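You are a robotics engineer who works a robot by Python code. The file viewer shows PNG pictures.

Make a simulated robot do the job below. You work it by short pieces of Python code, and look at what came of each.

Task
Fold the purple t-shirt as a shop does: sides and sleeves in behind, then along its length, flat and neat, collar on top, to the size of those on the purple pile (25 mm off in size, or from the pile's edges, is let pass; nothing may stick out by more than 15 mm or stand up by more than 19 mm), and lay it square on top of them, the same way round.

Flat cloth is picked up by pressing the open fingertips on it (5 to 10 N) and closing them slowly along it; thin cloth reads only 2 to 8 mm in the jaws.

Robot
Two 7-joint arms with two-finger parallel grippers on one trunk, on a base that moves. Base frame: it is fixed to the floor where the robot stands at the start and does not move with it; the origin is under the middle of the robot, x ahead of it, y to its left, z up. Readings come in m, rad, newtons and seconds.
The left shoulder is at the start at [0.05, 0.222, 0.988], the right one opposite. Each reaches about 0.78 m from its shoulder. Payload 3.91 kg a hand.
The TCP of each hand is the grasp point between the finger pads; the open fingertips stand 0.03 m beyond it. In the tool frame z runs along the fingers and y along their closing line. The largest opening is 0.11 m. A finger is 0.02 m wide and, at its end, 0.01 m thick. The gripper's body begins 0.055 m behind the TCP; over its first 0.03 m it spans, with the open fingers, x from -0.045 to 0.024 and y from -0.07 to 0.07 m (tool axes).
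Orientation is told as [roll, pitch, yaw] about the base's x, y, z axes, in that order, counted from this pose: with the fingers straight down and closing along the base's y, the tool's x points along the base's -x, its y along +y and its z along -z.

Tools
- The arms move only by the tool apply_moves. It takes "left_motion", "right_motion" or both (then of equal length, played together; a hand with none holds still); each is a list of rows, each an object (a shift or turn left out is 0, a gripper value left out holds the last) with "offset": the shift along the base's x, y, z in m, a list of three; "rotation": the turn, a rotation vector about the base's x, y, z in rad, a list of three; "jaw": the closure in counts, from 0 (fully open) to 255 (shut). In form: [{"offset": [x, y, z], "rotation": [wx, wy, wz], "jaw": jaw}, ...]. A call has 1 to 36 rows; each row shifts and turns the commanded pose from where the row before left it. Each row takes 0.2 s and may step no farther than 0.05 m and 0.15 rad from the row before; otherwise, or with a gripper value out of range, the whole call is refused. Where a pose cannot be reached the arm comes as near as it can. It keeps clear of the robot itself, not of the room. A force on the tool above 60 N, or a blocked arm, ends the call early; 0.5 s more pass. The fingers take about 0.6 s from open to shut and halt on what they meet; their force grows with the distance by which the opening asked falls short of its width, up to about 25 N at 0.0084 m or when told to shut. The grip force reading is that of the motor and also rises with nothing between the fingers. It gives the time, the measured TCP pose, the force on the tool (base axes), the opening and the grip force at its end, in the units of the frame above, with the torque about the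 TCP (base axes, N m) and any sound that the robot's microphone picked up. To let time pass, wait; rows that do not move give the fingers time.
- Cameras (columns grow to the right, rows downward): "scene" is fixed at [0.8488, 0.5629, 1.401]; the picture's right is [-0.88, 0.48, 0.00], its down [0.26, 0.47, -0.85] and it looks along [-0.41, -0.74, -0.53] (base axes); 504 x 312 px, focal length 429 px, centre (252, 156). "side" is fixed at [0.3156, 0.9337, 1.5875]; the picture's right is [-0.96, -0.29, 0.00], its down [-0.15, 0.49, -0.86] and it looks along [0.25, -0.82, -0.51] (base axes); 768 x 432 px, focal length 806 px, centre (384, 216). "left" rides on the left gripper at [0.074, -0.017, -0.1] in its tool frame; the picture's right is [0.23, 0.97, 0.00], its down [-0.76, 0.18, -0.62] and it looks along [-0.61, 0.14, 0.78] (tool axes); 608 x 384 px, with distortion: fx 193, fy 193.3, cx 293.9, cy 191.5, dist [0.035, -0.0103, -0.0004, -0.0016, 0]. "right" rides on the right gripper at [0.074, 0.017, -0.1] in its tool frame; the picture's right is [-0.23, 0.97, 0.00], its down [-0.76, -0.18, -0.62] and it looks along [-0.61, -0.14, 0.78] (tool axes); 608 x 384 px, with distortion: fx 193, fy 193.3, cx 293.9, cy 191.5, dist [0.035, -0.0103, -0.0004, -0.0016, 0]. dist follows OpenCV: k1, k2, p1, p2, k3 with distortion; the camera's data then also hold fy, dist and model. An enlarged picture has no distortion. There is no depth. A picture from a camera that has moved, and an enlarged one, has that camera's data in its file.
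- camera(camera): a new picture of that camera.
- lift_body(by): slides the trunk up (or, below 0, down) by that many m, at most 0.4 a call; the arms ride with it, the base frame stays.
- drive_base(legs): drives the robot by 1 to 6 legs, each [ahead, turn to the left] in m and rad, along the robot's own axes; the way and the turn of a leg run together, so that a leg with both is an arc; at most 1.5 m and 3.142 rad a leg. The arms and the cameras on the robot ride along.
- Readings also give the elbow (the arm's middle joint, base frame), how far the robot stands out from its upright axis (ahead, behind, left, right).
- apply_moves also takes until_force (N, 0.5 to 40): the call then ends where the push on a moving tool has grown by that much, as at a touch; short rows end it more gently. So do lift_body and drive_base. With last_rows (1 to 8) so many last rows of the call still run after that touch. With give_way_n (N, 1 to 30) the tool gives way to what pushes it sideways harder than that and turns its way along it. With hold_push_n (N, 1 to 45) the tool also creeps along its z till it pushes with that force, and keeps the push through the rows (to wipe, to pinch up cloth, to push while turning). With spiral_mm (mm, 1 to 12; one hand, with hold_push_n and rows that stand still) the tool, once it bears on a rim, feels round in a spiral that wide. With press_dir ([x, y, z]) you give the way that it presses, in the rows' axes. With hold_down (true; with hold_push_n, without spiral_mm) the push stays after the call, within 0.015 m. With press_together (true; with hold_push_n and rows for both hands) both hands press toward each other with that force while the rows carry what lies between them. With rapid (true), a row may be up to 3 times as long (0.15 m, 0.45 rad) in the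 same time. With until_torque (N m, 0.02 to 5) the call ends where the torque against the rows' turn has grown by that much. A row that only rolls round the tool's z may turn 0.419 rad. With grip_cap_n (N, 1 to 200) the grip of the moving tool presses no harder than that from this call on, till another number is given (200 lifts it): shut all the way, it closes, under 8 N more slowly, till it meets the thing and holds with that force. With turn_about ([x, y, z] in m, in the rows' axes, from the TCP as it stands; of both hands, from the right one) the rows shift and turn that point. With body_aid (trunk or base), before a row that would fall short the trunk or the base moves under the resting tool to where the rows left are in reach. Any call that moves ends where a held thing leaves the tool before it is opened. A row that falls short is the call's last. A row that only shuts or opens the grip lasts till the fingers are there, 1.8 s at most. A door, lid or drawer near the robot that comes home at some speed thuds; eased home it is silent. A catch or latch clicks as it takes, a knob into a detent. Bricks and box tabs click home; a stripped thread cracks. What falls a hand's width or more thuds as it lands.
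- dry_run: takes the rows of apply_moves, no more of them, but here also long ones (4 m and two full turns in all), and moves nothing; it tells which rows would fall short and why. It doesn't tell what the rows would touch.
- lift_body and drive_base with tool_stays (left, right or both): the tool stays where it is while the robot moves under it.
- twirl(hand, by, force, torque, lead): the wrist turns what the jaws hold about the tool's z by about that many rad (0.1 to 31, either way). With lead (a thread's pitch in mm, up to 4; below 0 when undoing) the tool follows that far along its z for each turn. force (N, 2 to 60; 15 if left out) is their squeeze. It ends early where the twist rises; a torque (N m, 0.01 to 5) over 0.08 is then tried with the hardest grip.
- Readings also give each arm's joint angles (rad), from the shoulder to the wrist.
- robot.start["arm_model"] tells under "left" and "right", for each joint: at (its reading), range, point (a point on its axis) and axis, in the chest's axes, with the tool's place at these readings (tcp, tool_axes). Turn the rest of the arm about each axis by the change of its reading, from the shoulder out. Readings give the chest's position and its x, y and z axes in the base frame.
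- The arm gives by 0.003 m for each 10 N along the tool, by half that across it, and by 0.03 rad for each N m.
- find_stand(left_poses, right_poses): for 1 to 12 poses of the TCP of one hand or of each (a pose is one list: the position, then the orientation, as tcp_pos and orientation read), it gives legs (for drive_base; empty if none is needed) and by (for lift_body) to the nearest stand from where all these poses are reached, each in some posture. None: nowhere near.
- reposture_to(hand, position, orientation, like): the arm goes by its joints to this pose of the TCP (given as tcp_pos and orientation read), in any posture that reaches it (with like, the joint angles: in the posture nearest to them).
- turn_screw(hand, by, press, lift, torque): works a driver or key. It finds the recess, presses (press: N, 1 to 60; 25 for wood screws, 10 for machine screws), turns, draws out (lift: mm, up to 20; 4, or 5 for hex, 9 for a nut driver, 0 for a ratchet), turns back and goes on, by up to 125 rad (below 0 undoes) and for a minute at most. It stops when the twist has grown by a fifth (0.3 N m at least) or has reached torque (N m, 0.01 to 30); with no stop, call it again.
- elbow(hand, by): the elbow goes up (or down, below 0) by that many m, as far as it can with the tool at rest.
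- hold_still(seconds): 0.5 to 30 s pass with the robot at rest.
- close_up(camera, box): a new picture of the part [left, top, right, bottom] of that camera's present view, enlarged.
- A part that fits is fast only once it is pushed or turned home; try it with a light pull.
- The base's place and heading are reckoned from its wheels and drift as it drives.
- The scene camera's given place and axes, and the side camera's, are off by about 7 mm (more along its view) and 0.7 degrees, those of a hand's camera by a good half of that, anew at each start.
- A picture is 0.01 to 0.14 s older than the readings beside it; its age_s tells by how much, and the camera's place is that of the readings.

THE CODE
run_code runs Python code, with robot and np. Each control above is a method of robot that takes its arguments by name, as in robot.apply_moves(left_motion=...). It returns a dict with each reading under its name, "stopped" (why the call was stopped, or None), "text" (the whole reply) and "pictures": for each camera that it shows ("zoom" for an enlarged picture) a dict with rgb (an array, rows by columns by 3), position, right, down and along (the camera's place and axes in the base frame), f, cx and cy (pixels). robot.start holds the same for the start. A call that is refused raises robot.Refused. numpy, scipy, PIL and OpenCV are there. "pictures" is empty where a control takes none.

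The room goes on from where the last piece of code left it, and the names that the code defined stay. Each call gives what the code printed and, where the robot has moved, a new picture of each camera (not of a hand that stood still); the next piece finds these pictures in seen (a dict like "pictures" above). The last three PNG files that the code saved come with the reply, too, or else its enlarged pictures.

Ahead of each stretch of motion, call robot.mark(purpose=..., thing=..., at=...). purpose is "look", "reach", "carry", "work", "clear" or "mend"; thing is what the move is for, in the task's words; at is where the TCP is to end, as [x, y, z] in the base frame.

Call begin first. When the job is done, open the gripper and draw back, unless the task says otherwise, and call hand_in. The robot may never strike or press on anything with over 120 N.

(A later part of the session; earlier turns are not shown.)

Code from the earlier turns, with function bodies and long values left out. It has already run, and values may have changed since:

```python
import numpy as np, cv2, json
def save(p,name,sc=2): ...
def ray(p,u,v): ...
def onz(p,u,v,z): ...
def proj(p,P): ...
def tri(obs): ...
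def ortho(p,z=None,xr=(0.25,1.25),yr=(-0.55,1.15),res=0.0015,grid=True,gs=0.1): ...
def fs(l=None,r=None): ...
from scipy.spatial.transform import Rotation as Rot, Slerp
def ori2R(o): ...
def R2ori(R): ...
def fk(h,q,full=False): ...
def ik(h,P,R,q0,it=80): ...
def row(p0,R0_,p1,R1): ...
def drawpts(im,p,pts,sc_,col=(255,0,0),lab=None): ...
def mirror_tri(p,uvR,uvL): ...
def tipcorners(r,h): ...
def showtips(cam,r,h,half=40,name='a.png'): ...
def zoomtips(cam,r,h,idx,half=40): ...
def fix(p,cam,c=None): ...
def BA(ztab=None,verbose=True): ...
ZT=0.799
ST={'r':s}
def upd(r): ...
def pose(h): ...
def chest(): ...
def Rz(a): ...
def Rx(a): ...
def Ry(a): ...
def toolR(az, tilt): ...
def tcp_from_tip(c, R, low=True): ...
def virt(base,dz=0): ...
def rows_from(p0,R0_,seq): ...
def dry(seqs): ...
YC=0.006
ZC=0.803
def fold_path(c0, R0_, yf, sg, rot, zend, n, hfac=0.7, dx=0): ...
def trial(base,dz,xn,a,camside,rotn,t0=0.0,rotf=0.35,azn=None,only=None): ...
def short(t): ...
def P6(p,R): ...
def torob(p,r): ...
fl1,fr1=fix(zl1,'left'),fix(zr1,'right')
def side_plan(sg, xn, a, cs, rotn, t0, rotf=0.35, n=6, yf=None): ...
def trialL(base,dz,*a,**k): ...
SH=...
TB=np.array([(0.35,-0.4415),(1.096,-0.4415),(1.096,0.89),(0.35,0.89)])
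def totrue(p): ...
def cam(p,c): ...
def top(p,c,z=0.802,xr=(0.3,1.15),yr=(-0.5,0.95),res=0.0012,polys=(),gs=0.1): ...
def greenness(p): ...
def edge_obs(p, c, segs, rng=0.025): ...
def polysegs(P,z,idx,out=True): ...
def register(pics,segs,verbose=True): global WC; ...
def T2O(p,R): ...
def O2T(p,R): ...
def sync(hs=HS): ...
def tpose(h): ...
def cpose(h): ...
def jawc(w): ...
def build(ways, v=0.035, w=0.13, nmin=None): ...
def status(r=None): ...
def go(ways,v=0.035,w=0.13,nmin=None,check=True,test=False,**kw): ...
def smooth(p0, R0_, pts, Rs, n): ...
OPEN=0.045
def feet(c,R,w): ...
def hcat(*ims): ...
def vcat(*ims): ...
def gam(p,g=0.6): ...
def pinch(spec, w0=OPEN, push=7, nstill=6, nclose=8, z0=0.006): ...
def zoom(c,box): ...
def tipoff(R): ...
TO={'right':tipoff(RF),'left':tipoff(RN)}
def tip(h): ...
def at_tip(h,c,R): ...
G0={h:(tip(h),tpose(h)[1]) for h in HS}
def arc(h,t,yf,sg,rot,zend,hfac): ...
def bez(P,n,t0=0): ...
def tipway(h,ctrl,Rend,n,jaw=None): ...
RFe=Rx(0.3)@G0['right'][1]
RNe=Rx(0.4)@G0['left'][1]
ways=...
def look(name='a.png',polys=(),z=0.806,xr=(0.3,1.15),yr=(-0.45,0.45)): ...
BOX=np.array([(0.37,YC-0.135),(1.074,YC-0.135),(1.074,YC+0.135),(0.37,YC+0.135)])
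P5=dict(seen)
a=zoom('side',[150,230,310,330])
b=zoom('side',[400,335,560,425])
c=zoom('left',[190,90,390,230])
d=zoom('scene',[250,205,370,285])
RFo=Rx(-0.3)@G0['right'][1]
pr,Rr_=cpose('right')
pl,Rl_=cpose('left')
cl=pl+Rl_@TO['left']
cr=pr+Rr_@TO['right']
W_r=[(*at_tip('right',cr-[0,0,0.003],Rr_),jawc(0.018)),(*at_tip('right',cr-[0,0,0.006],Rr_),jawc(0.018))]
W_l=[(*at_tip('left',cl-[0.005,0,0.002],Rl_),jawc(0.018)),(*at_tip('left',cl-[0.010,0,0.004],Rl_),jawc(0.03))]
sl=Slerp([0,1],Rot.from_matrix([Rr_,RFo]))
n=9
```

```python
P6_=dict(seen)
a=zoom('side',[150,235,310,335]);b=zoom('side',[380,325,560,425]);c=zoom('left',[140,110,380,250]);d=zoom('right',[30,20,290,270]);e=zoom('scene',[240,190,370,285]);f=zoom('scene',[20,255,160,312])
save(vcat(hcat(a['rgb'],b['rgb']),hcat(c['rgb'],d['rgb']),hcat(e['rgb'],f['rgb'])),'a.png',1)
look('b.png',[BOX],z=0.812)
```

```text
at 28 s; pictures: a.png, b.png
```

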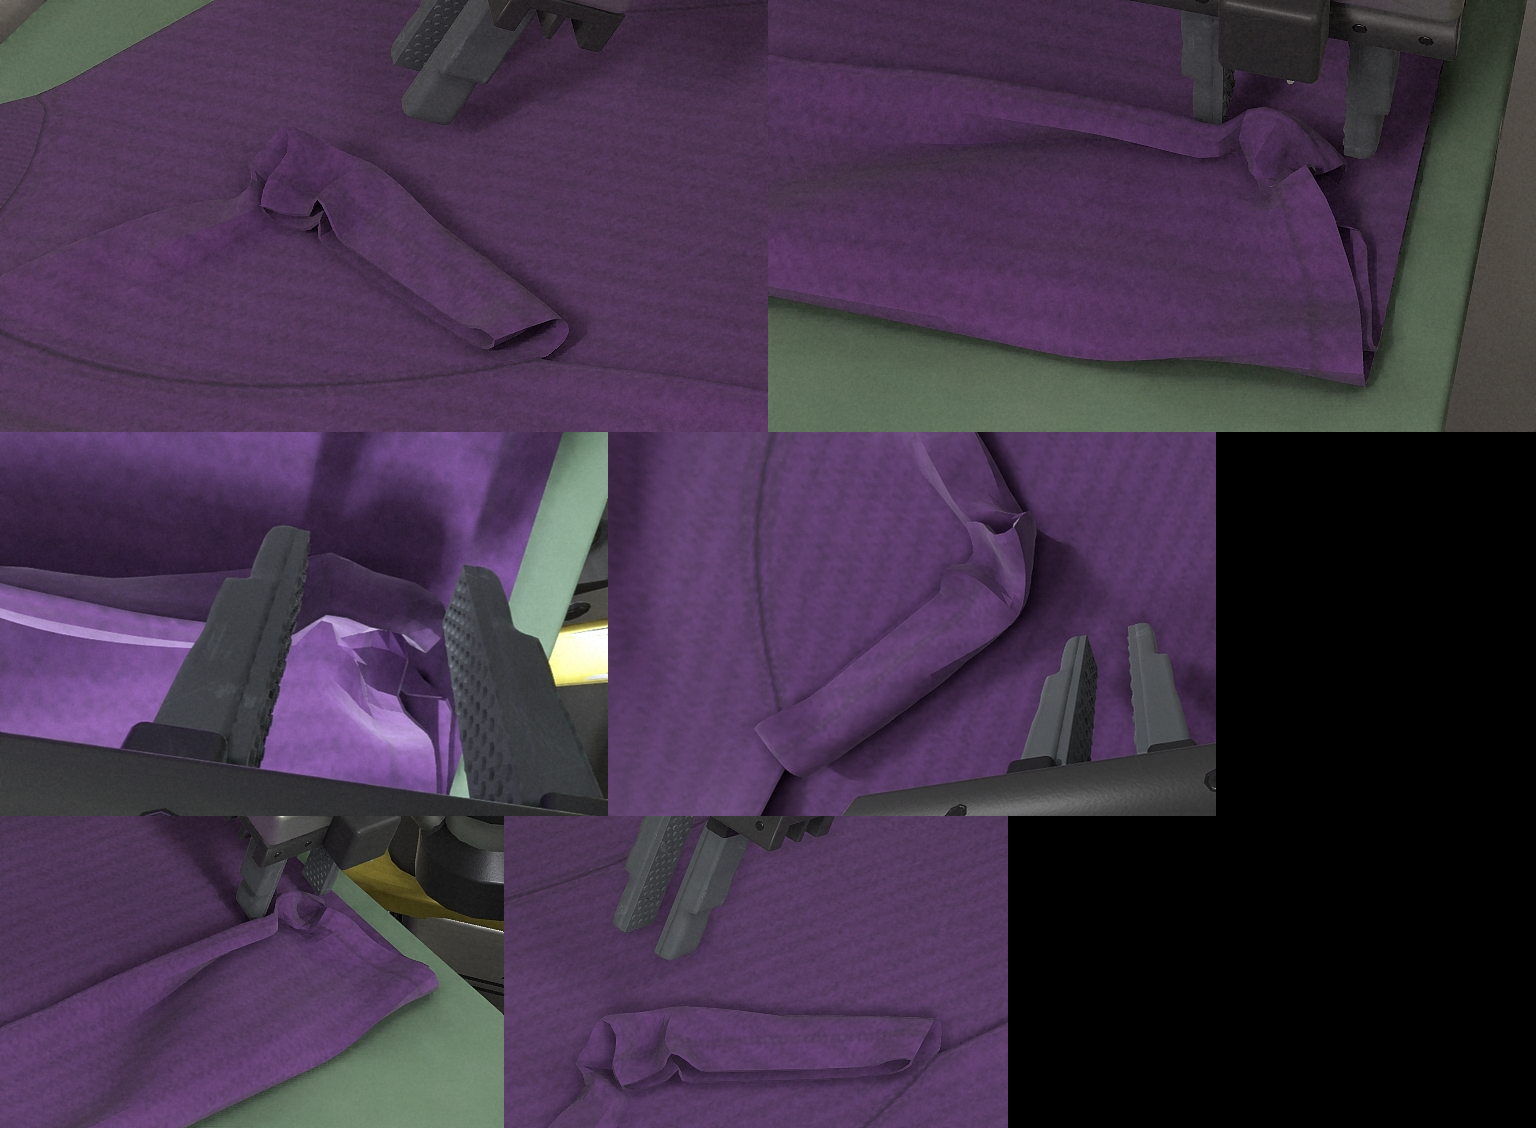

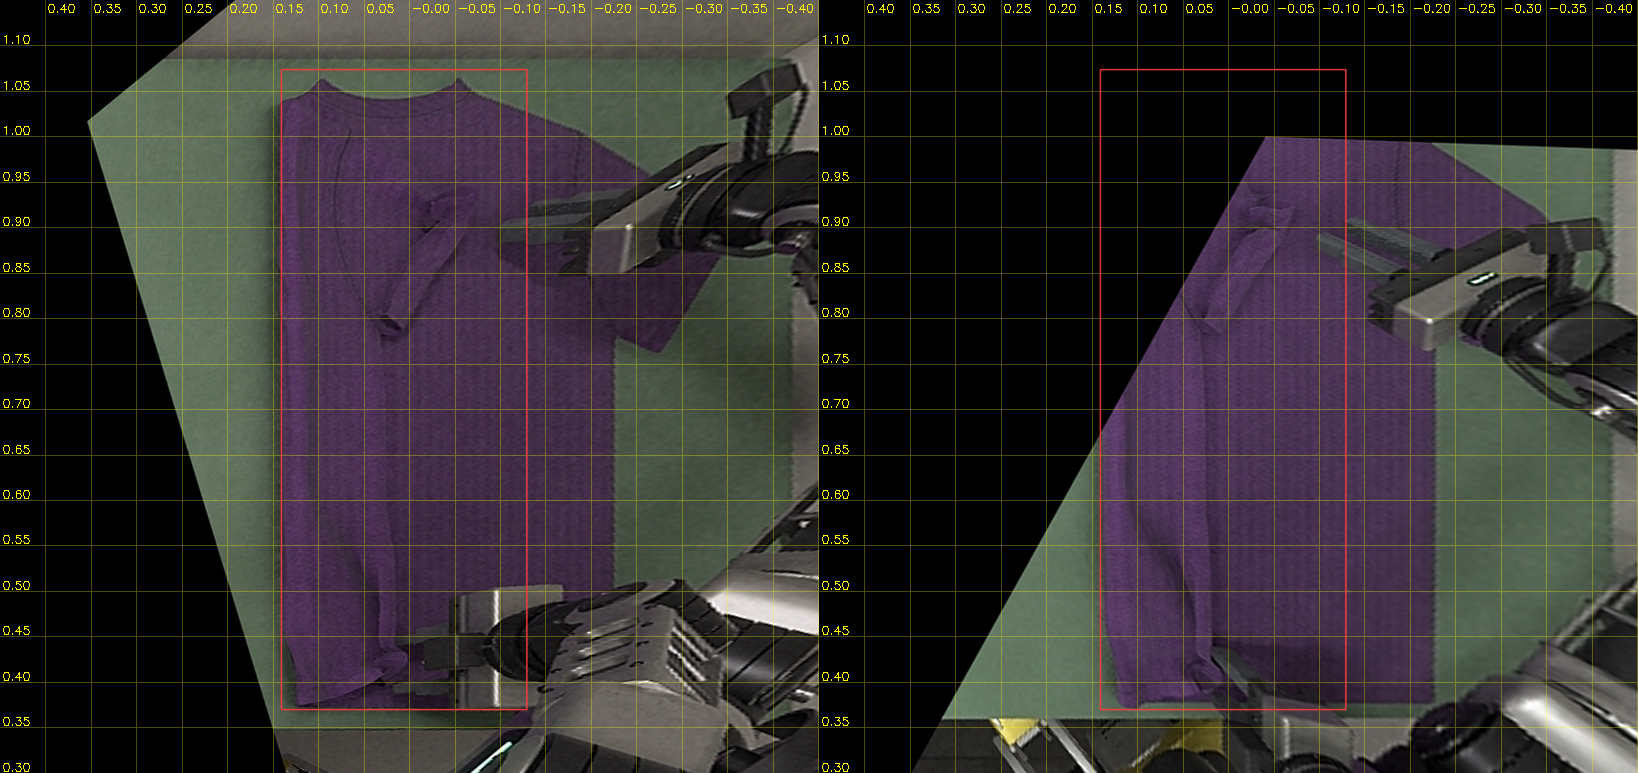

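```python
A_,B_,C_,D_,E_,F_=cam(a,'side'),cam(b,'side'),cam(c,'left'),cam(d,'right'),cam(e,'scene'),cam(f,'scene')
print('tail low corner',tri([(A_,491,348),(D_,147,296),(F_,905-504,1068-816)]))
print('tail notch',tri([(A_,320,205),(D_,332,141),(F_,675-504,1055-816)]))
print('apex low',tri([(A_,563,325),(D_,189,344),(F_,938-504,1020-816)]))
print('bunch top',tri([(A_,287,127),(D_,415,82),(F_,605-504,1020-816)]))
print('hem bunch',tri([(B_,1255-768,108),(E_,293,893-816)]))
print('hem edge',tri([(B_,1200-768,157),(E_,275,932-816)]))
print('hem fold corner',tri([(B_,1365-768,386),(E_,435,988-816)]))
```

```text
tail low corner (array([0.80117056, 0.03693256, 0.81710353]), [array([-1.6, -2.1]), array([ 2.4, -2.6]), array([ 4. , -1.2])])
tail notch (array([ 0.8951364 , -0.01538389,  0.82489208]), [array([-0.7, -1.1]), array([0.4, 0.5]), array([0.8, 0.6])])
apex low (array([0.78196215, 0.01581846, 0.81579296]), [array([-0.4, -0.7]), array([-0.3,  2.5]), array([-1. ,  2.2])])
bunch top (array([ 0.923373  , -0.04261416,  0.837446  ]), [array([-4.5, -1.3]), array([-4.1, 13.7]), array([-8.4,  0.1])])
hem bunch (array([0.42518755, 0.04063951, 0.84292159]), [array([ 0.3, -0.5]), array([0.1, 0.3])])
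hem edge (array([0.44121959, 0.0467467 , 0.82304184]), [array([ 0.6, -1.2]), array([0.1, 0.7])])
hem fold corner (array([0.373333  , 0.11685631, 0.80368523]), [array([ 0.6, -1.2]), array([0.2, 0.8])])
at 28 s; pictures: none, as the robot has not moved
```

```python
TO={'right':np.array([0,0,0.03]),'left':np.array([0,0,0.03])}
Rs=toolR(np.radians(60.6),0);d=np.array([-0.49,-0.87,0])
s0=np.array([0.882,0.024,0.8095]);s1=s0+0.115*d
Rl0=toolR(-np.pi/2,0);Rl1=Rx(-0.35)@Rl0
l0=np.array([0.45,0.092,0.8095]);l1=np.array([0.425,0.005,0.8125])
cr=cpose('right');cr=cr[0]+cr[1]@TO['right'];cl=cpose('left');cl=cl[0]+cl[1]@TO['left']
Wr=tipway('right',[cr+[0,0.0,0.075],s0+[0,0,0.085],s0],Rs,10,jawc(0.075))
Wl=tipway('left',[cl+[0.005,0.0,0.07],l0+[0,0,0.085],l0],Rl0,10,jawc(0.05))
sl=Slerp([0,1],Rot.from_matrix([Rl0,Rl1]));n=11
for i in range(n):
    t=(i+1)/n
    Wr.append((*at_tip('right',s0+(s1-s0)*t,Rs),None));Wl.append((*at_tip('left',l0+(l1-l0)*t,sl(t).as_matrix()),None))
Wr.append((*at_tip('right',s1+0.012*d+[0,0,0.025],Rs),None));Wl.append((*at_tip('left',l1+[0,-0.003,0.025],Rl1),None))
robot.mark(purpose='work',thing='sleeve and hem of the purple t-shirt, smoothed flat',at=[float(x) for x in T2O(*Wr[-1][:2])[0]])
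r=go({'right':Wr,'left':Wl})
def inspect(boxes,name='a.png',sc=1):
    Z=[zoom(c,b) for c,b in boxes];ims=[z['rgb'] for z in Z]
    save(vcat(*[hcat(*ims[i:i+2]) for i in range(0,len(ims),2)]),name,sc);return [cam(z,c) for z,(c,b) in zip(Z,boxes)]
Z=inspect([('side',[150,225,330,335]),('side',[380,325,560,425]),('scene',[20,240,160,312]),('scene',[240,190,370,285])])
```

```text
t 33.4 stopped None chest [0.2182, 0.0001, 0.9286]
left tcp [0.4243 0.012  0.8668] err [-0.7 -0.3  1.1] 0.004 F [-0.8, -1.6, -1.7] w 0.0497 0.0 elbow [0.28, 0.31, 1.148] q [2.41, -0.031, -1.7, 1.988, -0.595, 0.855, -0.595]
right tcp [ 0.82   -0.087   0.8652] err [ 0.2 -0.5  0.7] 0.005 F [0.2, 0.8, 0.0] w 0.0749 0.1 elbow [0.645, -0.297, 0.984] q [2.295, 1.309, -2.035, 1.587, -1.391, 1.805, -0.098]
["left joints allow a turn about the tool's z of: [0.698, -1.047]", "right joints allow a turn about the tool's z of: [3.142, -2.793]", 'stops so far: 1']
at 33 s; pictures: scene, right, left, side, a.png
```

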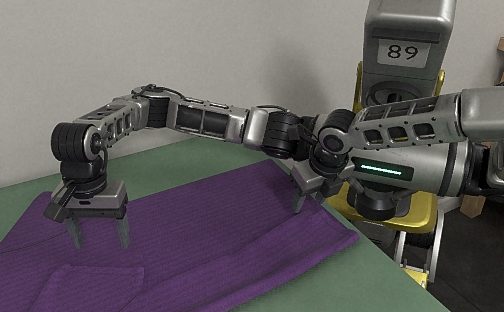

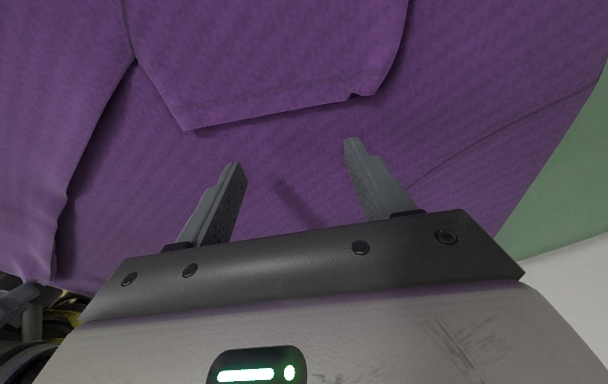

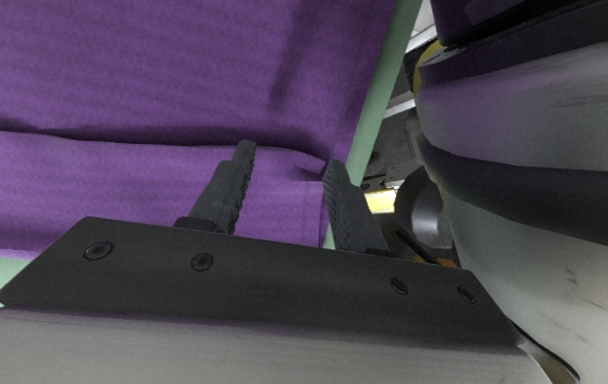

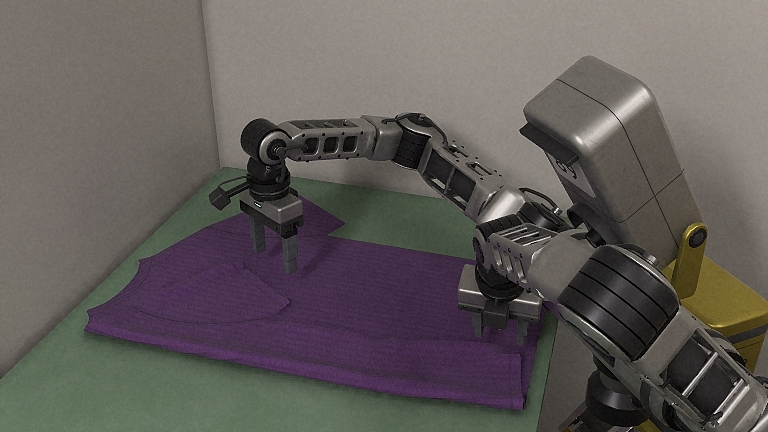

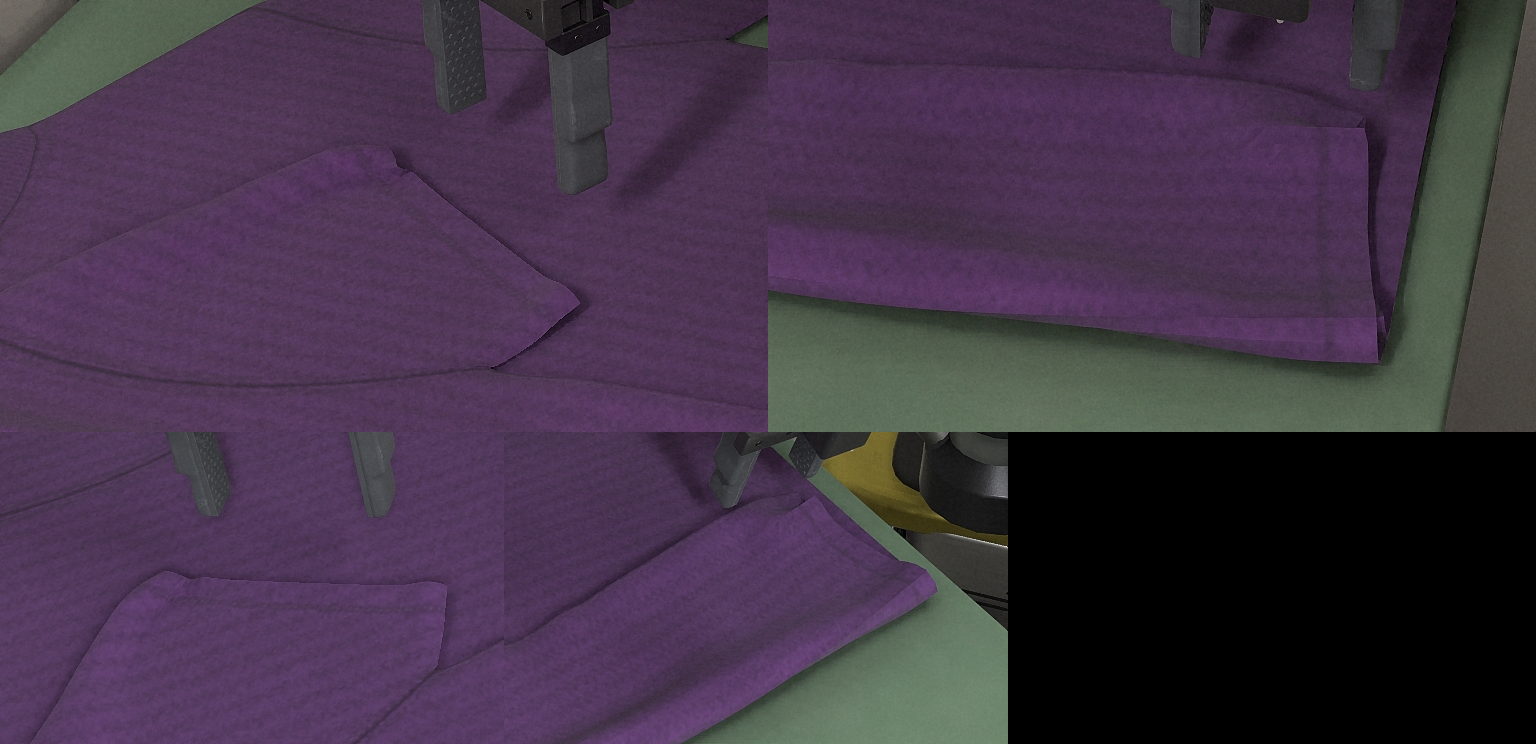

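```python
P7=dict(seen)
look('b.png',[BOX],z=0.804)
print('hem fold corner',tri([(Z[1],1380-768,362),(Z[3],936-504,592-432)]))
print('hem fold top',tri([(Z[1],1376-768,317),(Z[3],903-504,562-432)]))
print('flap hem corner',tri([(Z[1],1365-768,128),(Z[3],815-504,498-432)]))
print('sleeve low',tri([(Z[0],580,302),(Z[2],446,584-432)]))
save(top(P7['left'],'left',0.806,(0.3,0.7),(-0.15,0.25),0.0006,[BOX],0.05),'c.png',1)
```

```text
hem fold corner (array([0.3702798 , 0.10973032, 0.80720712]), [array([-0.4,  1.2]), array([-0.1, -0.6])])
hem fold top (array([0.37393155, 0.0847711 , 0.8078573 ]), [array([  4.1, -10.3]), array([1.2, 5.9])])
flap hem corner (array([0.39092637, 0.01522638, 0.8209321 ]), [array([-0.8,  2.5]), array([-0.2, -1.4])])
sleeve low (array([ 0.76559687, -0.02015241,  0.81022996]), [array([ 0.6, -0.9]), array([0.1, 0.9])])
at 33 s; pictures: b.png, c.png
```

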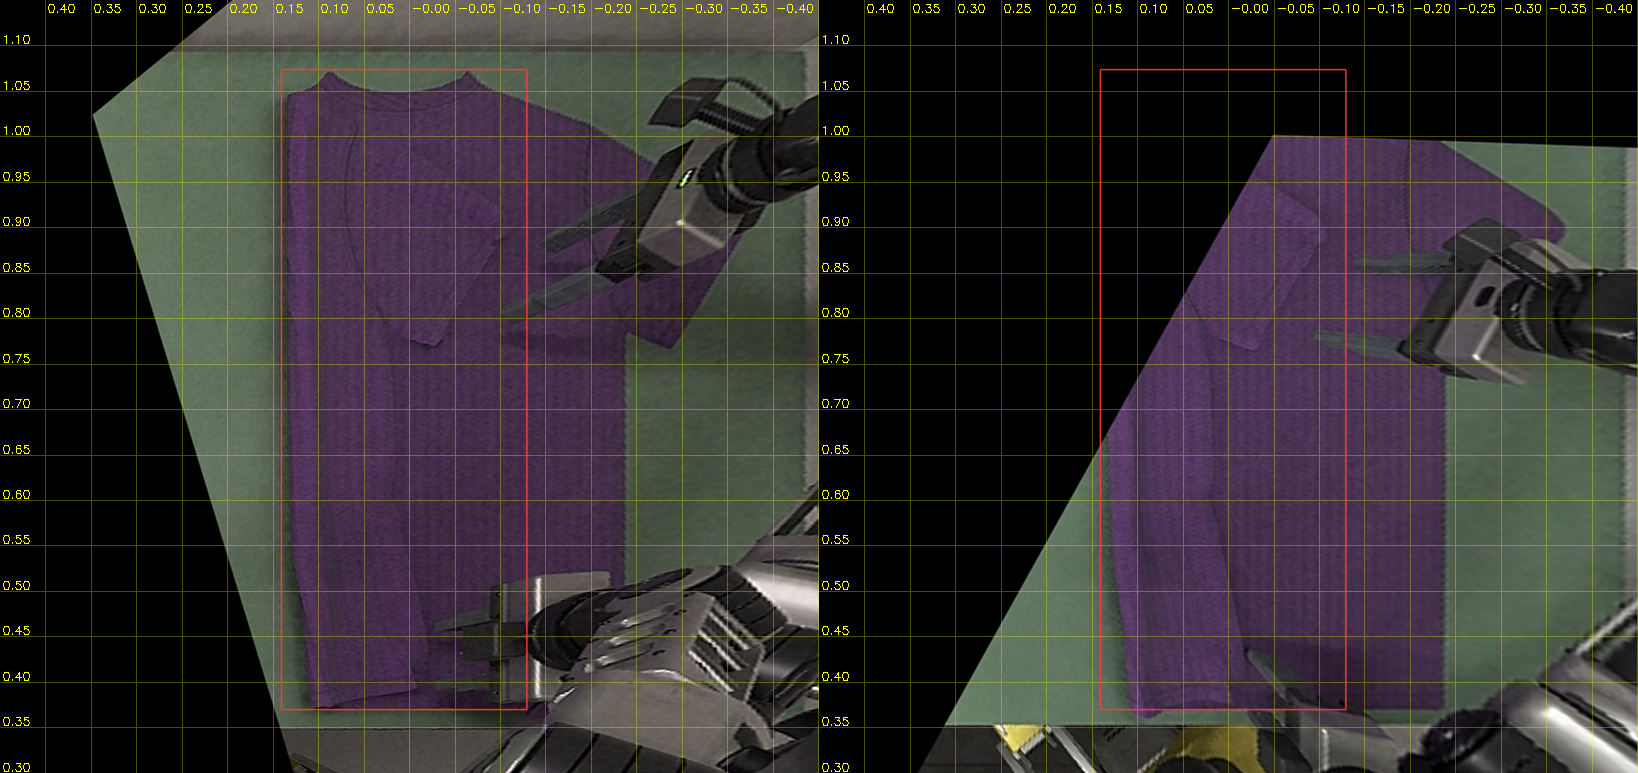

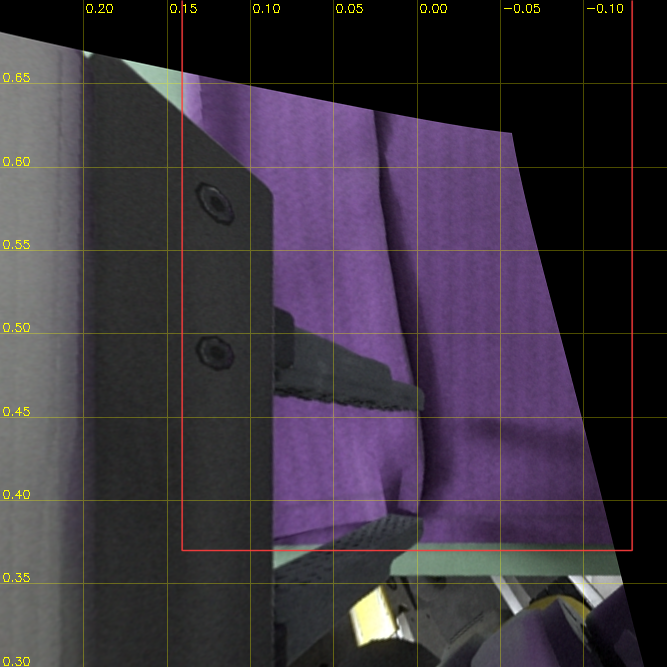

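```python
def swivel(h,q):
    P,R,pts,ax=fk(h,q,True);S,E,W=pts[1],pts[3],pts[5];a=(W-S)/np.linalg.norm(W-S)
    up=np.array([0,0,1.]);up=up-a*(a@up);up/=np.linalg.norm(up);o=np.cross(up,a)*(1 if h=='left' else -1)
    e=E-S;return np.degrees(np.arctan2(e@up,e@o))
QL=[[2.489,0.365,-2.288,0.99,-0.728,1.824,-2.723],[2.513,0.548,-2.199,2.04,-0.457,1.114,-1.311],[2.454,0.527,-2.255,2.093,-0.517,0.997,-1.325],[2.674,0.154,-1.97,1.96,-0.365,1.077,-1.0],[2.623,-0.101,-1.813,1.962,-0.572,1.021,-0.654],[2.44,-0.016,-1.745,2.035,-0.6,0.845,-0.607],[2.41,-0.031,-1.7,1.988,-0.595,0.855,-0.595]]
QR=[[2.747,0.559,-1.951,1.627,-0.592,1.84,-2.131],[1.866,0.061,-2.204,0.431,-1.203,0.995,0.508],[1.859,0.175,-2.262,0.654,-1.281,0.841,0.639],[2.363,0.962,-2.157,1.449,-1.477,0.997,0.642],[2.328,1.562,-2.171,1.752,-1.628,0.841,0.449],[2.344,1.541,-2.079,1.854,-1.892,1.414,0.346],[2.295,1.309,-2.035,1.587,-1.391,1.805,-0.098]]
def track(h,q,P,R,n=25):
    p0,r0=fk(h,q);sl=Slerp([0,1],Rot.from_matrix([r0,R]))
    for t in np.linspace(0,1,n+1)[1:]: q,e=ik(h,p0+(P-p0)*t,sl(t).as_matrix(),q,20)
    return q,e
for h,Q in(('left',QL),('right',QR)):
    print(h,[round(swivel(h,q)) for q in Q])
    print('  min-norm step',[round(swivel(h,track(h,a,*fk(h,b))[0])) for a,b in zip(Q[:-1],Q[1:])])
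```

```text
left [38, 39, 40, 58, 61, 48, 46]
  min-norm step [50, 40, 59, 72, 51, 47]
right [32, 38, 39, 12, -6, -9, -3]
  min-norm step [49, 40, 20, -6, -8, -2]
at 33 s; pictures: none, as the robot has not moved
```

```python
def inrob(base,p,R,zc=0.928): Q=Rz(-base[2]); return Q@(np.array(p)-[base[0],base[1],zc]),Q@R
def elbow_w(h,q,base,zc=0.928): return Rz(base[2])@fk(h,q,True)[2][3]+[base[0],base[1],zc]
def set_swivel(h,q,target):
    P,R=fk(h,q)
    for _ in range(200):
        d=target-swivel(h,q)
        if abs(d)<0.5: break
        p,r_,pts,axs=fk(h,q,True);J=np.vstack([np.cross(axs,p-pts).T,axs.T]);n=np.linalg.svd(J)[2][-1]
        g=(swivel(h,q+1e-4*n)-swivel(h,q))/1e-4
        q,e=ik(h,P,R,q+n*np.clip(d/g,-0.05,0.05))
    return q
uR=np.array([0.557,0.83,0]);vR=np.array([-0.845,0.534,0])
cF=np.array([0.899,-0.376,ZC])+0.0365*uR+0.016*vR;RF=toolR(np.radians(-32.3),0.66)
cN=np.array([0.41,-0.234,ZC]);RN=Rx(0.4)@toolR(np.pi/2,0)
qr=np.array(ST['r']['right_joint angles']);ql=np.array(ST['r']['left_joint angles'])
for base in((0.238,0.018,-0.72),(0.24,0.02,-0.78)):
    hv=np.array([0,0,0.10])
    pn,rn=inrob(base,tcp_from_tip(cN,RN)+hv,RN);pf,rf=inrob(base,tcp_from_tip(cF,RF)+hv-[0.03,-0.02,0],RF)
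    q,e=track('right',qr,pn,rn);print(base,'near ready',np.round(pn,3),'swivel',round(swivel('right',q)),e,np.round(q,2))
    for sw in(40,55,65,75):
        q1=set_swivel('right',q,sw);el=fk('right',q1,True)[2][3]
        q2,e=track('right',q1,*inrob(base,tcp_from_tip(cN,RN),RN))
        q3,e3=track('right',q2,*inrob(base,[0.43,-0.10,0.855],toolR(np.pi/2,0)))
        print('  ',sw,np.round(q1,2),'radius',round(np.hypot(*el[:2]),3),'pinch elbow',np.round(elbow_w('right',q2,base),3),round(swivel('right',q2)),'end',round(swivel('right',q3)),np.round(q3,2))
    q,e=track('left',ql,pf,rf);print('far ready',np.round(pf,3),round(swivel('left',q)),e,np.round(q,2))
    q,e=track('left',q,*inrob(base,tcp_from_tip(cF,RF),RF));print('far pinch',e,np.round(q,2))
```

```text
(0.238, 0.018, -0.72) near ready [ 0.298 -0.079  0.006] swivel 11 1.4464168299839463e-06 [ 2.17  0.71 -1.63  1.96 -0.68  1.49 -1.01]
   40 [ 2.65  0.57 -2.21  1.96 -0.34  1.28 -1.38] radius 0.412 pinch elbow [ 0.163 -0.398  1.13 ] 42 end 72 [ 2.8  -0.03 -2.02  2.07 -0.38  0.92 -0.96]
   55 [ 2.82  0.42 -2.44  1.96 -0.13  1.23 -1.6 ] radius 0.365 pinch elbow [ 0.173 -0.353  1.169] 56 end 83 [ 2.94 -0.11 -2.11  2.07 -0.16  0.88 -1.16]
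   65 [ 2.89  0.34 -2.54  1.96 -0.03  1.22 -1.71] radius 0.341 pinch elbow [ 0.174 -0.349  1.171] 57 end 83 [ 2.94 -0.11 -2.11  2.07 -0.16  0.88 -1.16]
   75 [ 2.89  0.34 -2.54  1.96 -0.03  1.22 -1.71] radius 0.341 pinch elbow [ 0.174 -0.349  1.171] 57 end 83 [ 2.94 -0.11 -2.11  2.07 -0.16  0.88 -1.16]
far ready [0.689 0.167 0.004] 58 9.629538312669157e-05 [ 2.19  0.1  -2.54  0.84 -0.93  0.93  0.66]
far pinch 5.503377115887092e-05 [ 1.94  0.06 -2.53  0.66 -0.98  0.82  0.65]
(0.24, 0.02, -0.78) near ready [ 0.302 -0.063  0.006] swivel 12 1.6510426435540048e-06 [ 2.14  0.65 -1.61  1.92 -0.69  1.5  -1.05]
   40 [ 2.59  0.52 -2.16  1.92 -0.35  1.29 -1.4 ] radius 0.407 pinch elbow [ 0.159 -0.392  1.127] 42 end 71 [ 2.77 -0.05 -1.99  2.04 -0.4   0.93 -0.98]
   55 [ 2.77  0.38 -2.39  1.92 -0.13  1.24 -1.62] radius 0.361 pinch elbow [ 0.17  -0.346  1.166] 56 end 83 [ 2.94 -0.14 -2.09  2.04 -0.14  0.88 -1.21]
   65 [ 2.87  0.27 -2.53  1.92  0.02  1.23 -1.78] radius 0.325 pinch elbow [ 0.175 -0.328  1.177] 61 end 83 [ 2.94 -0.14 -2.09  2.04 -0.14  0.88 -1.21]
   75 [ 2.87  0.27 -2.54  1.92  0.02  1.23 -1.79] radius 0.323 pinch elbow [ 0.175 -0.328  1.177] 61 end 83 [ 2.94 -0.14 -2.09  2.04 -0.14  0.88 -1.21]
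far ready [0.678 0.205 0.004] 55 5.155058434575235e-05 [ 2.24  0.2  -2.53  0.95 -1.01  0.92  0.74]
far pinch 3.870844976593653e-05 [ 2.    0.17 -2.54  0.82 -1.08  0.79  0.75]
at 33 s; pictures: none, as the robot has not moved
```

```python
def base_true():
    cp,cR=chest();p,R=O2T(cp,cR);return np.array([p[0],p[1],np.arctan2(R[1,0],R[0,0])]),p[2]
b0,zc=base_true();print(b0,zc)
BR=np.array([b0[0]+0.028*np.cos(b0[2]),b0[1]+0.028*np.sin(b0[2]),-0.75])
def carry_over(p,R,bfrom,bto):
    Q=Rz(bto[2]-bfrom[2]);return Q@(np.array(p)-[bfrom[0],bfrom[1],0])+[bto[0],bto[1],0],Q@R
hv=np.array([0,0,0.09])
pn,rn=carry_over(tcp_from_tip(cN,RN)+hv,RN,BR,b0);pf,rf=carry_over(tcp_from_tip(cF,RF)+hv-[0.02,-0.015,0],RF,BR,b0)
pl,Rl_=cpose('left');pr,Rr_=cpose('right')
A=smooth(pl,Rl_,[pl+[0.05,0.12,0.09],pf],[rf],22)
B=smooth(pr,Rr_,[pr+[-0.1,0.0,0.08],[0.62,0.04,0.94],pn],[rn],22)
ways={'left':[(p,R,jawc(OPEN)) for p,R in A],'right':[(p,R,jawc(OPEN)) for p,R in B]}
robot.mark(purpose='reach',thing='right side and sleeve of the purple t-shirt',at=[float(x) for x in T2O(tcp_from_tip(cF,RF),RF)[0]])
r=go(ways,v=0.05,w=0.15)
if r and not r['stopped']:
    q=np.array(r['right_joint angles']);q1=set_swivel('right',q,55);dz=fk('right',q1,True)[2][3][2]-fk('right',q,True)[2][3][2]
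    print('swivel',swivel('right',q),dz)
    r=upd(robot.elbow(hand='right',by=float(dz)));status();print(swivel('right',np.array(r['right_joint angles'])),r['stands out'])
```

```text
[2.20229770e-01 4.74085985e-04 7.00812664e-01] 0.9286
t 38.2 stopped None chest [0.218, -0.0, 0.928]
left tcp [0.6278 0.5916 0.9226] err [-0.6  1.1  0.4] 0.01 F [0.1, -1.8, -1.6] w 0.0446 0.0 elbow [0.273, 0.415, 1.056] q [2.059, 0.241, -2.155, 0.827, -1.349, 1.082, 0.738]
right tcp [0.4943 0.1366 0.9245] err [-0.2 -0.4  0.4] 0.003 F [-1.5, 0.5, 1.2] w 0.0446 0.1 elbow [0.667, -0.135, 1.065] q [2.182, 0.689, -1.674, 1.974, -0.682, 1.45, -1.044]
["left joints allow a turn about the tool's z of: [3.665, -2.269]", "right joints allow a turn about the tool's z of: [4.712, -2.269]", 'stops so far: 1']
swivel 13.542155049848132 0.11959066917548944
t 39.6 stopped None chest [0.218, -0.0, 0.9283]
left tcp [0.628  0.5911 0.923 ] err [-0.4  0.6  0.8] 0.008 F [0.6, -1.3, -1.3] w 0.0446 0.0 elbow [0.272, 0.415, 1.057] q [2.063, 0.243, -2.159, 0.834, -1.353, 1.079, 0.744]
right tcp [0.4946 0.1366 0.925 ] err [ 0.1 -0.4  0.9] 0.003 F [-0.9, 2.2, 1.8] w 0.0446 0.1 elbow [0.5609, -0.145, 1.18] q [2.772, 0.433, -2.398, 1.974, -0.175, 1.204, -1.583]
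['stops so far: 1']
52.582878230028825 [0.72, 0.29, 0.35, 0.4]
at 40 s; pictures: scene, right, left, side
```

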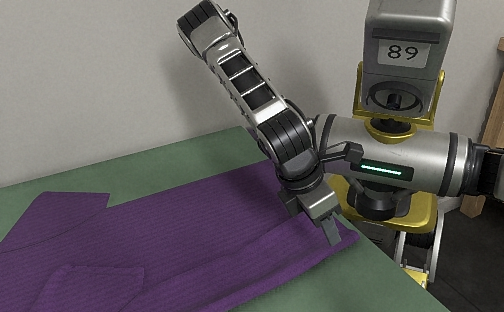

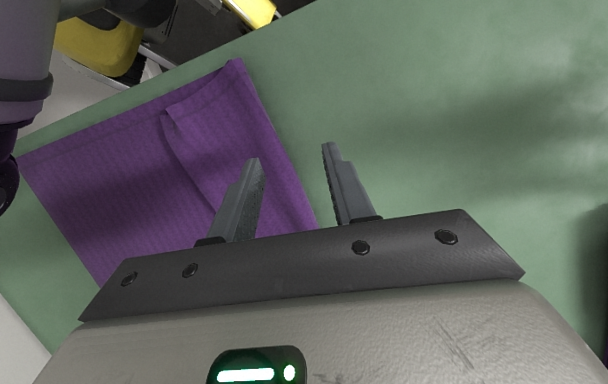

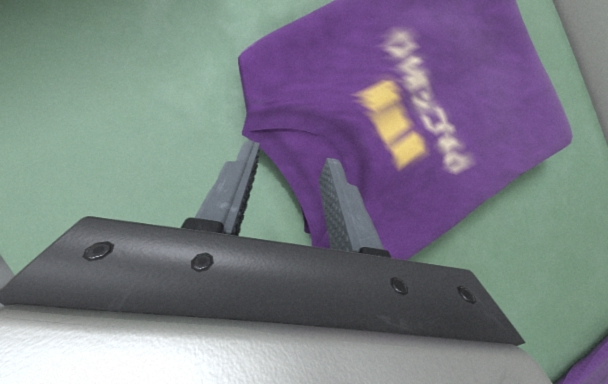

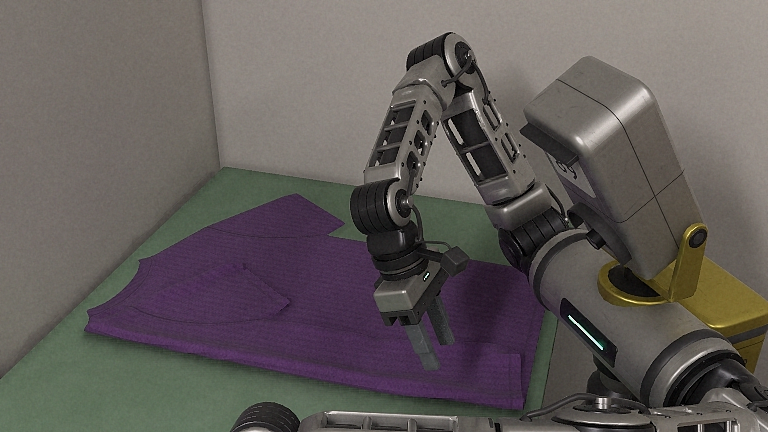

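```python
P8=dict(seen)
zp=zoom('left',[215,0,600,270]);ZP=cam(zp,'left')
save(zp,'a.png',2)
ims=[ortho(q,0.835,(0.57,1.03),(0.40,0.80),0.0007,gs=0.05) for q in(ZP,fl1)]
save(hcat(*ims),'b.png',1.2)
save(top(P8['right'],'right',0.804,(0.3,0.7),(-0.3,0.3),0.0006,[BOX],0.05),'c.png',1)
```

```text
at 40 s; pictures: a.png, b.png, c.png
```

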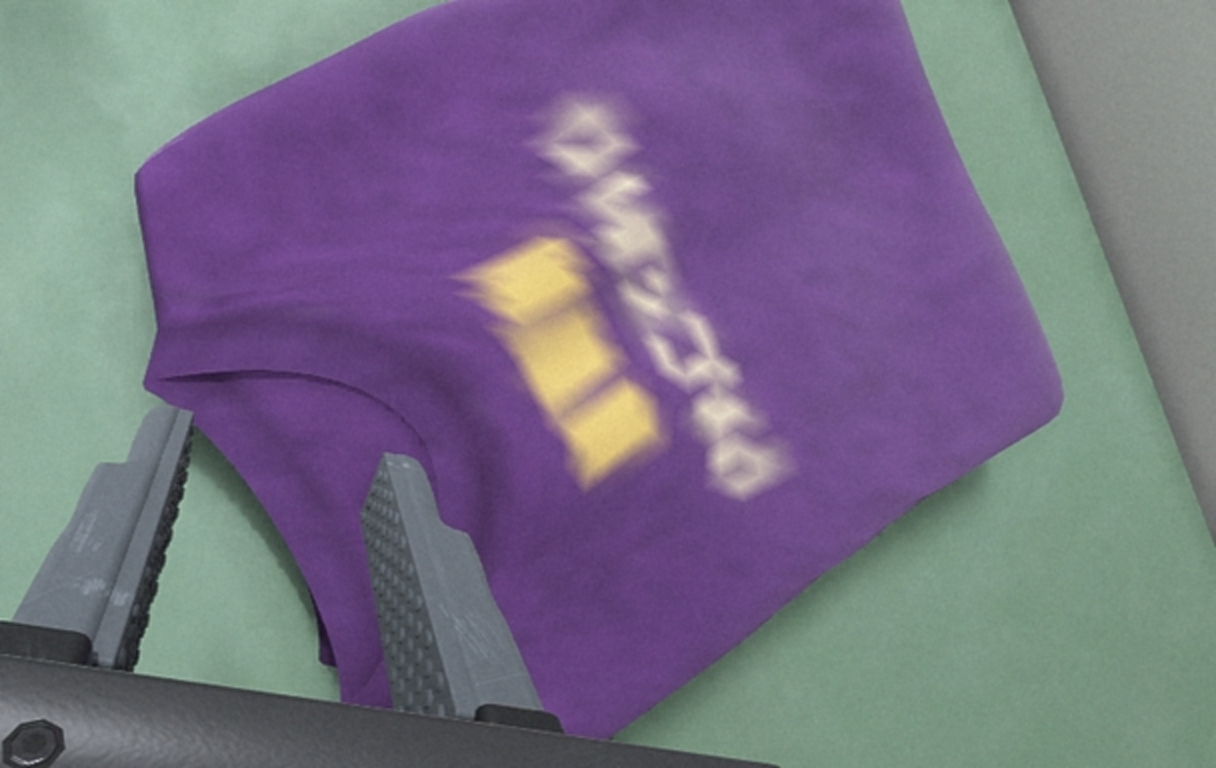

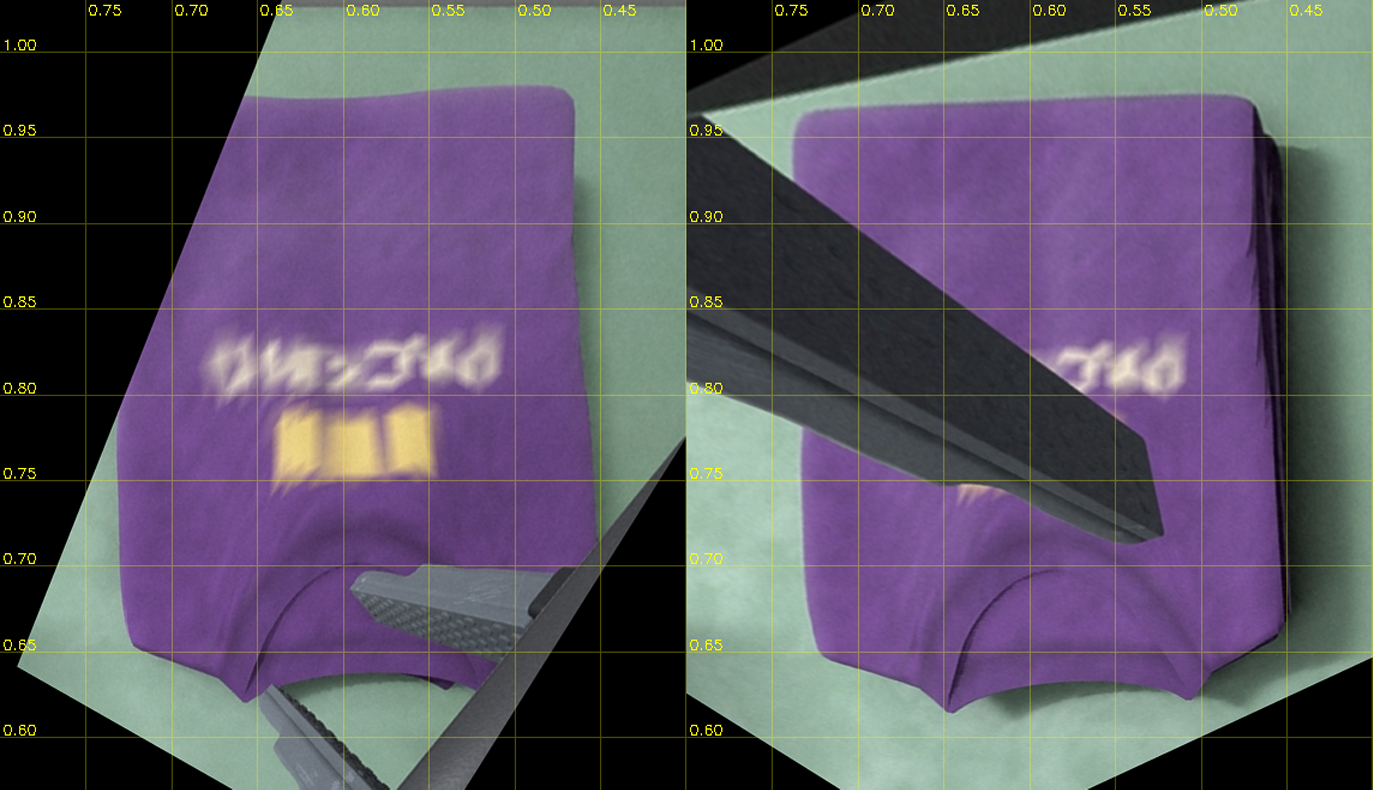

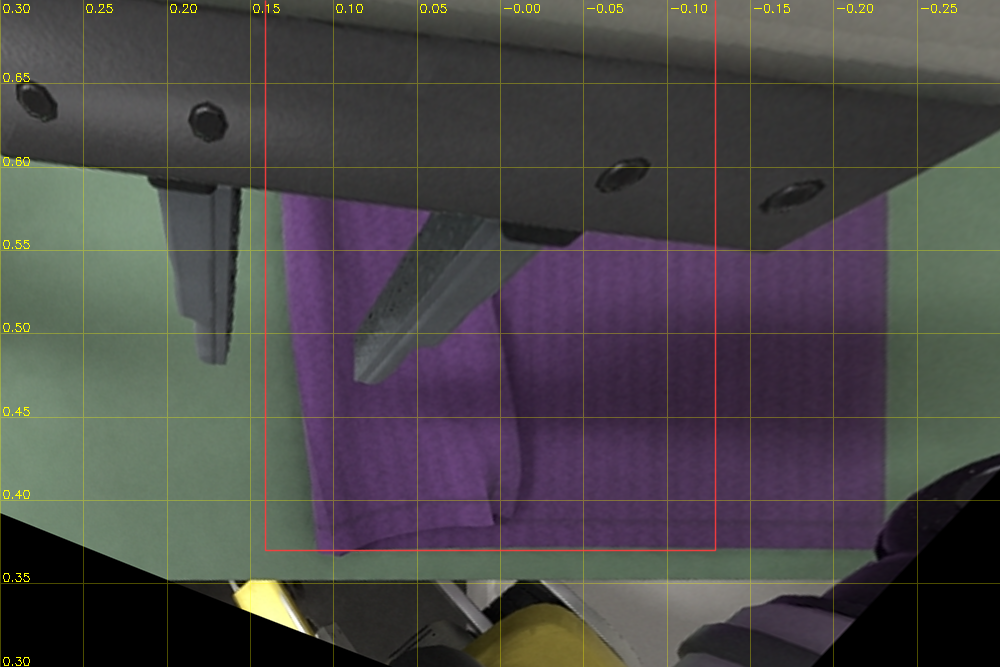

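```python
PILE=np.array([(0.655,0.722),(0.622,0.652),(0.637,0.585),(0.627,0.51),(0.662,0.453),(0.976,0.468),(0.966,0.736),(0.75,0.731)])
robot.mark(purpose='reach',thing='right side and sleeve of the purple t-shirt',at=[float(x) for x in T2O(tcp_from_tip(cF,RF),RF)[0]])
r=upd(robot.drive_base(legs=[[0.028,0.0],[0.0,float(BR[2]-b0[2])]]));sync();status();print(r['robot x, y, heading'])
```

```text
t 43.9 stopped None chest [0.2387, 0.018, 0.9282]
left tcp [ 0.8834 -0.3012  0.9224] err [0. 0. 0.] 0.0 F [-1.4, -1.4, -2.5] w 0.0446 0.1 elbow [0.658, 0.025, 1.057] q [2.065, 0.25, -2.157, 0.845, -1.354, 1.075, 0.74]
right tcp [ 0.4148 -0.2339  0.9246] err [0. 0. 0.] 0.0 F [0.9, 0.4, 1.7] w 0.0446 0.0 elbow [0.144, -0.343, 1.18] q [2.77, 0.435, -2.393, 1.974, -0.178, 1.203, -1.576]
['stops so far: 1']
[0.242, 0.0196, -0.717]
at 44 s; pictures: scene, right, left, side
```

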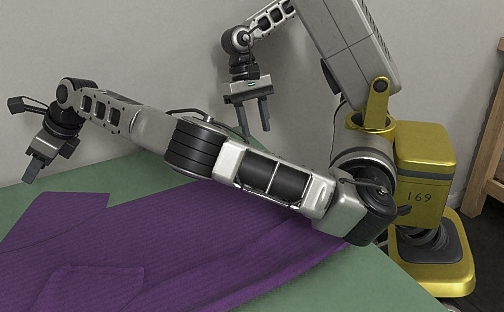

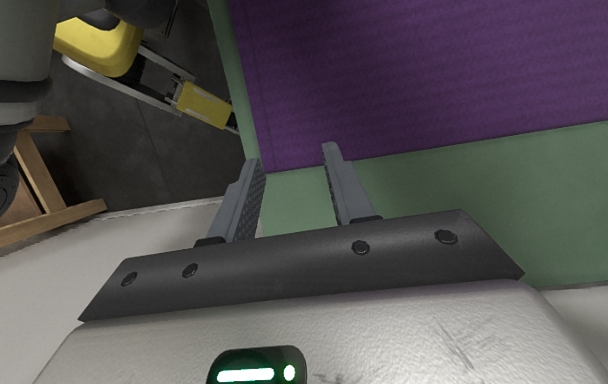

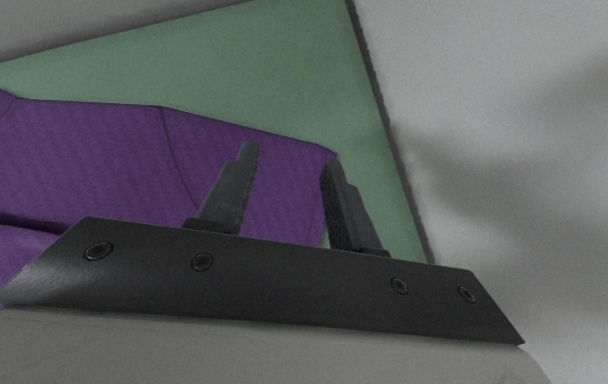

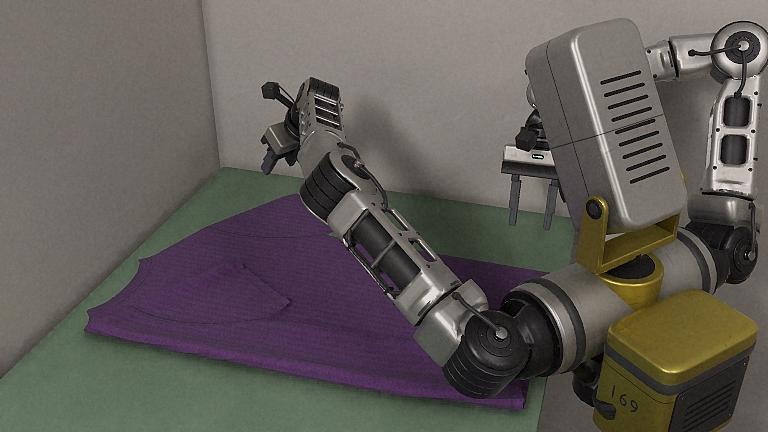

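```python
P9=dict(seen)
register([('left',P9['left']),('right',P9['right'])],polysegs(SH,0.802,[0,2,3,4,14])+polysegs(TB,ZT,[0,1,3],False))
print(base_true())
a=top(P9['left'],'left',xr=(0.78,1.12),yr=(-0.48,-0.1),res=0.00055,polys=[SH,TB]+feet(cF,RF,OPEN),gs=0.05)
b=top(P9['right'],'right',xr=(0.3,0.64),yr=(-0.48,-0.1),res=0.00055,polys=[SH,TB]+feet(cN,RN,OPEN),gs=0.05)
save(hcat(a,b),'a.png',1)
```

```text
WC [-0.0009 -0.0076  0.0109] n 102 nx 54 rms mm 2.29
(array([ 0.23761862,  0.012975  , -0.70084565]), np.float64(0.9282))
at 44 s; pictures: a.png
```

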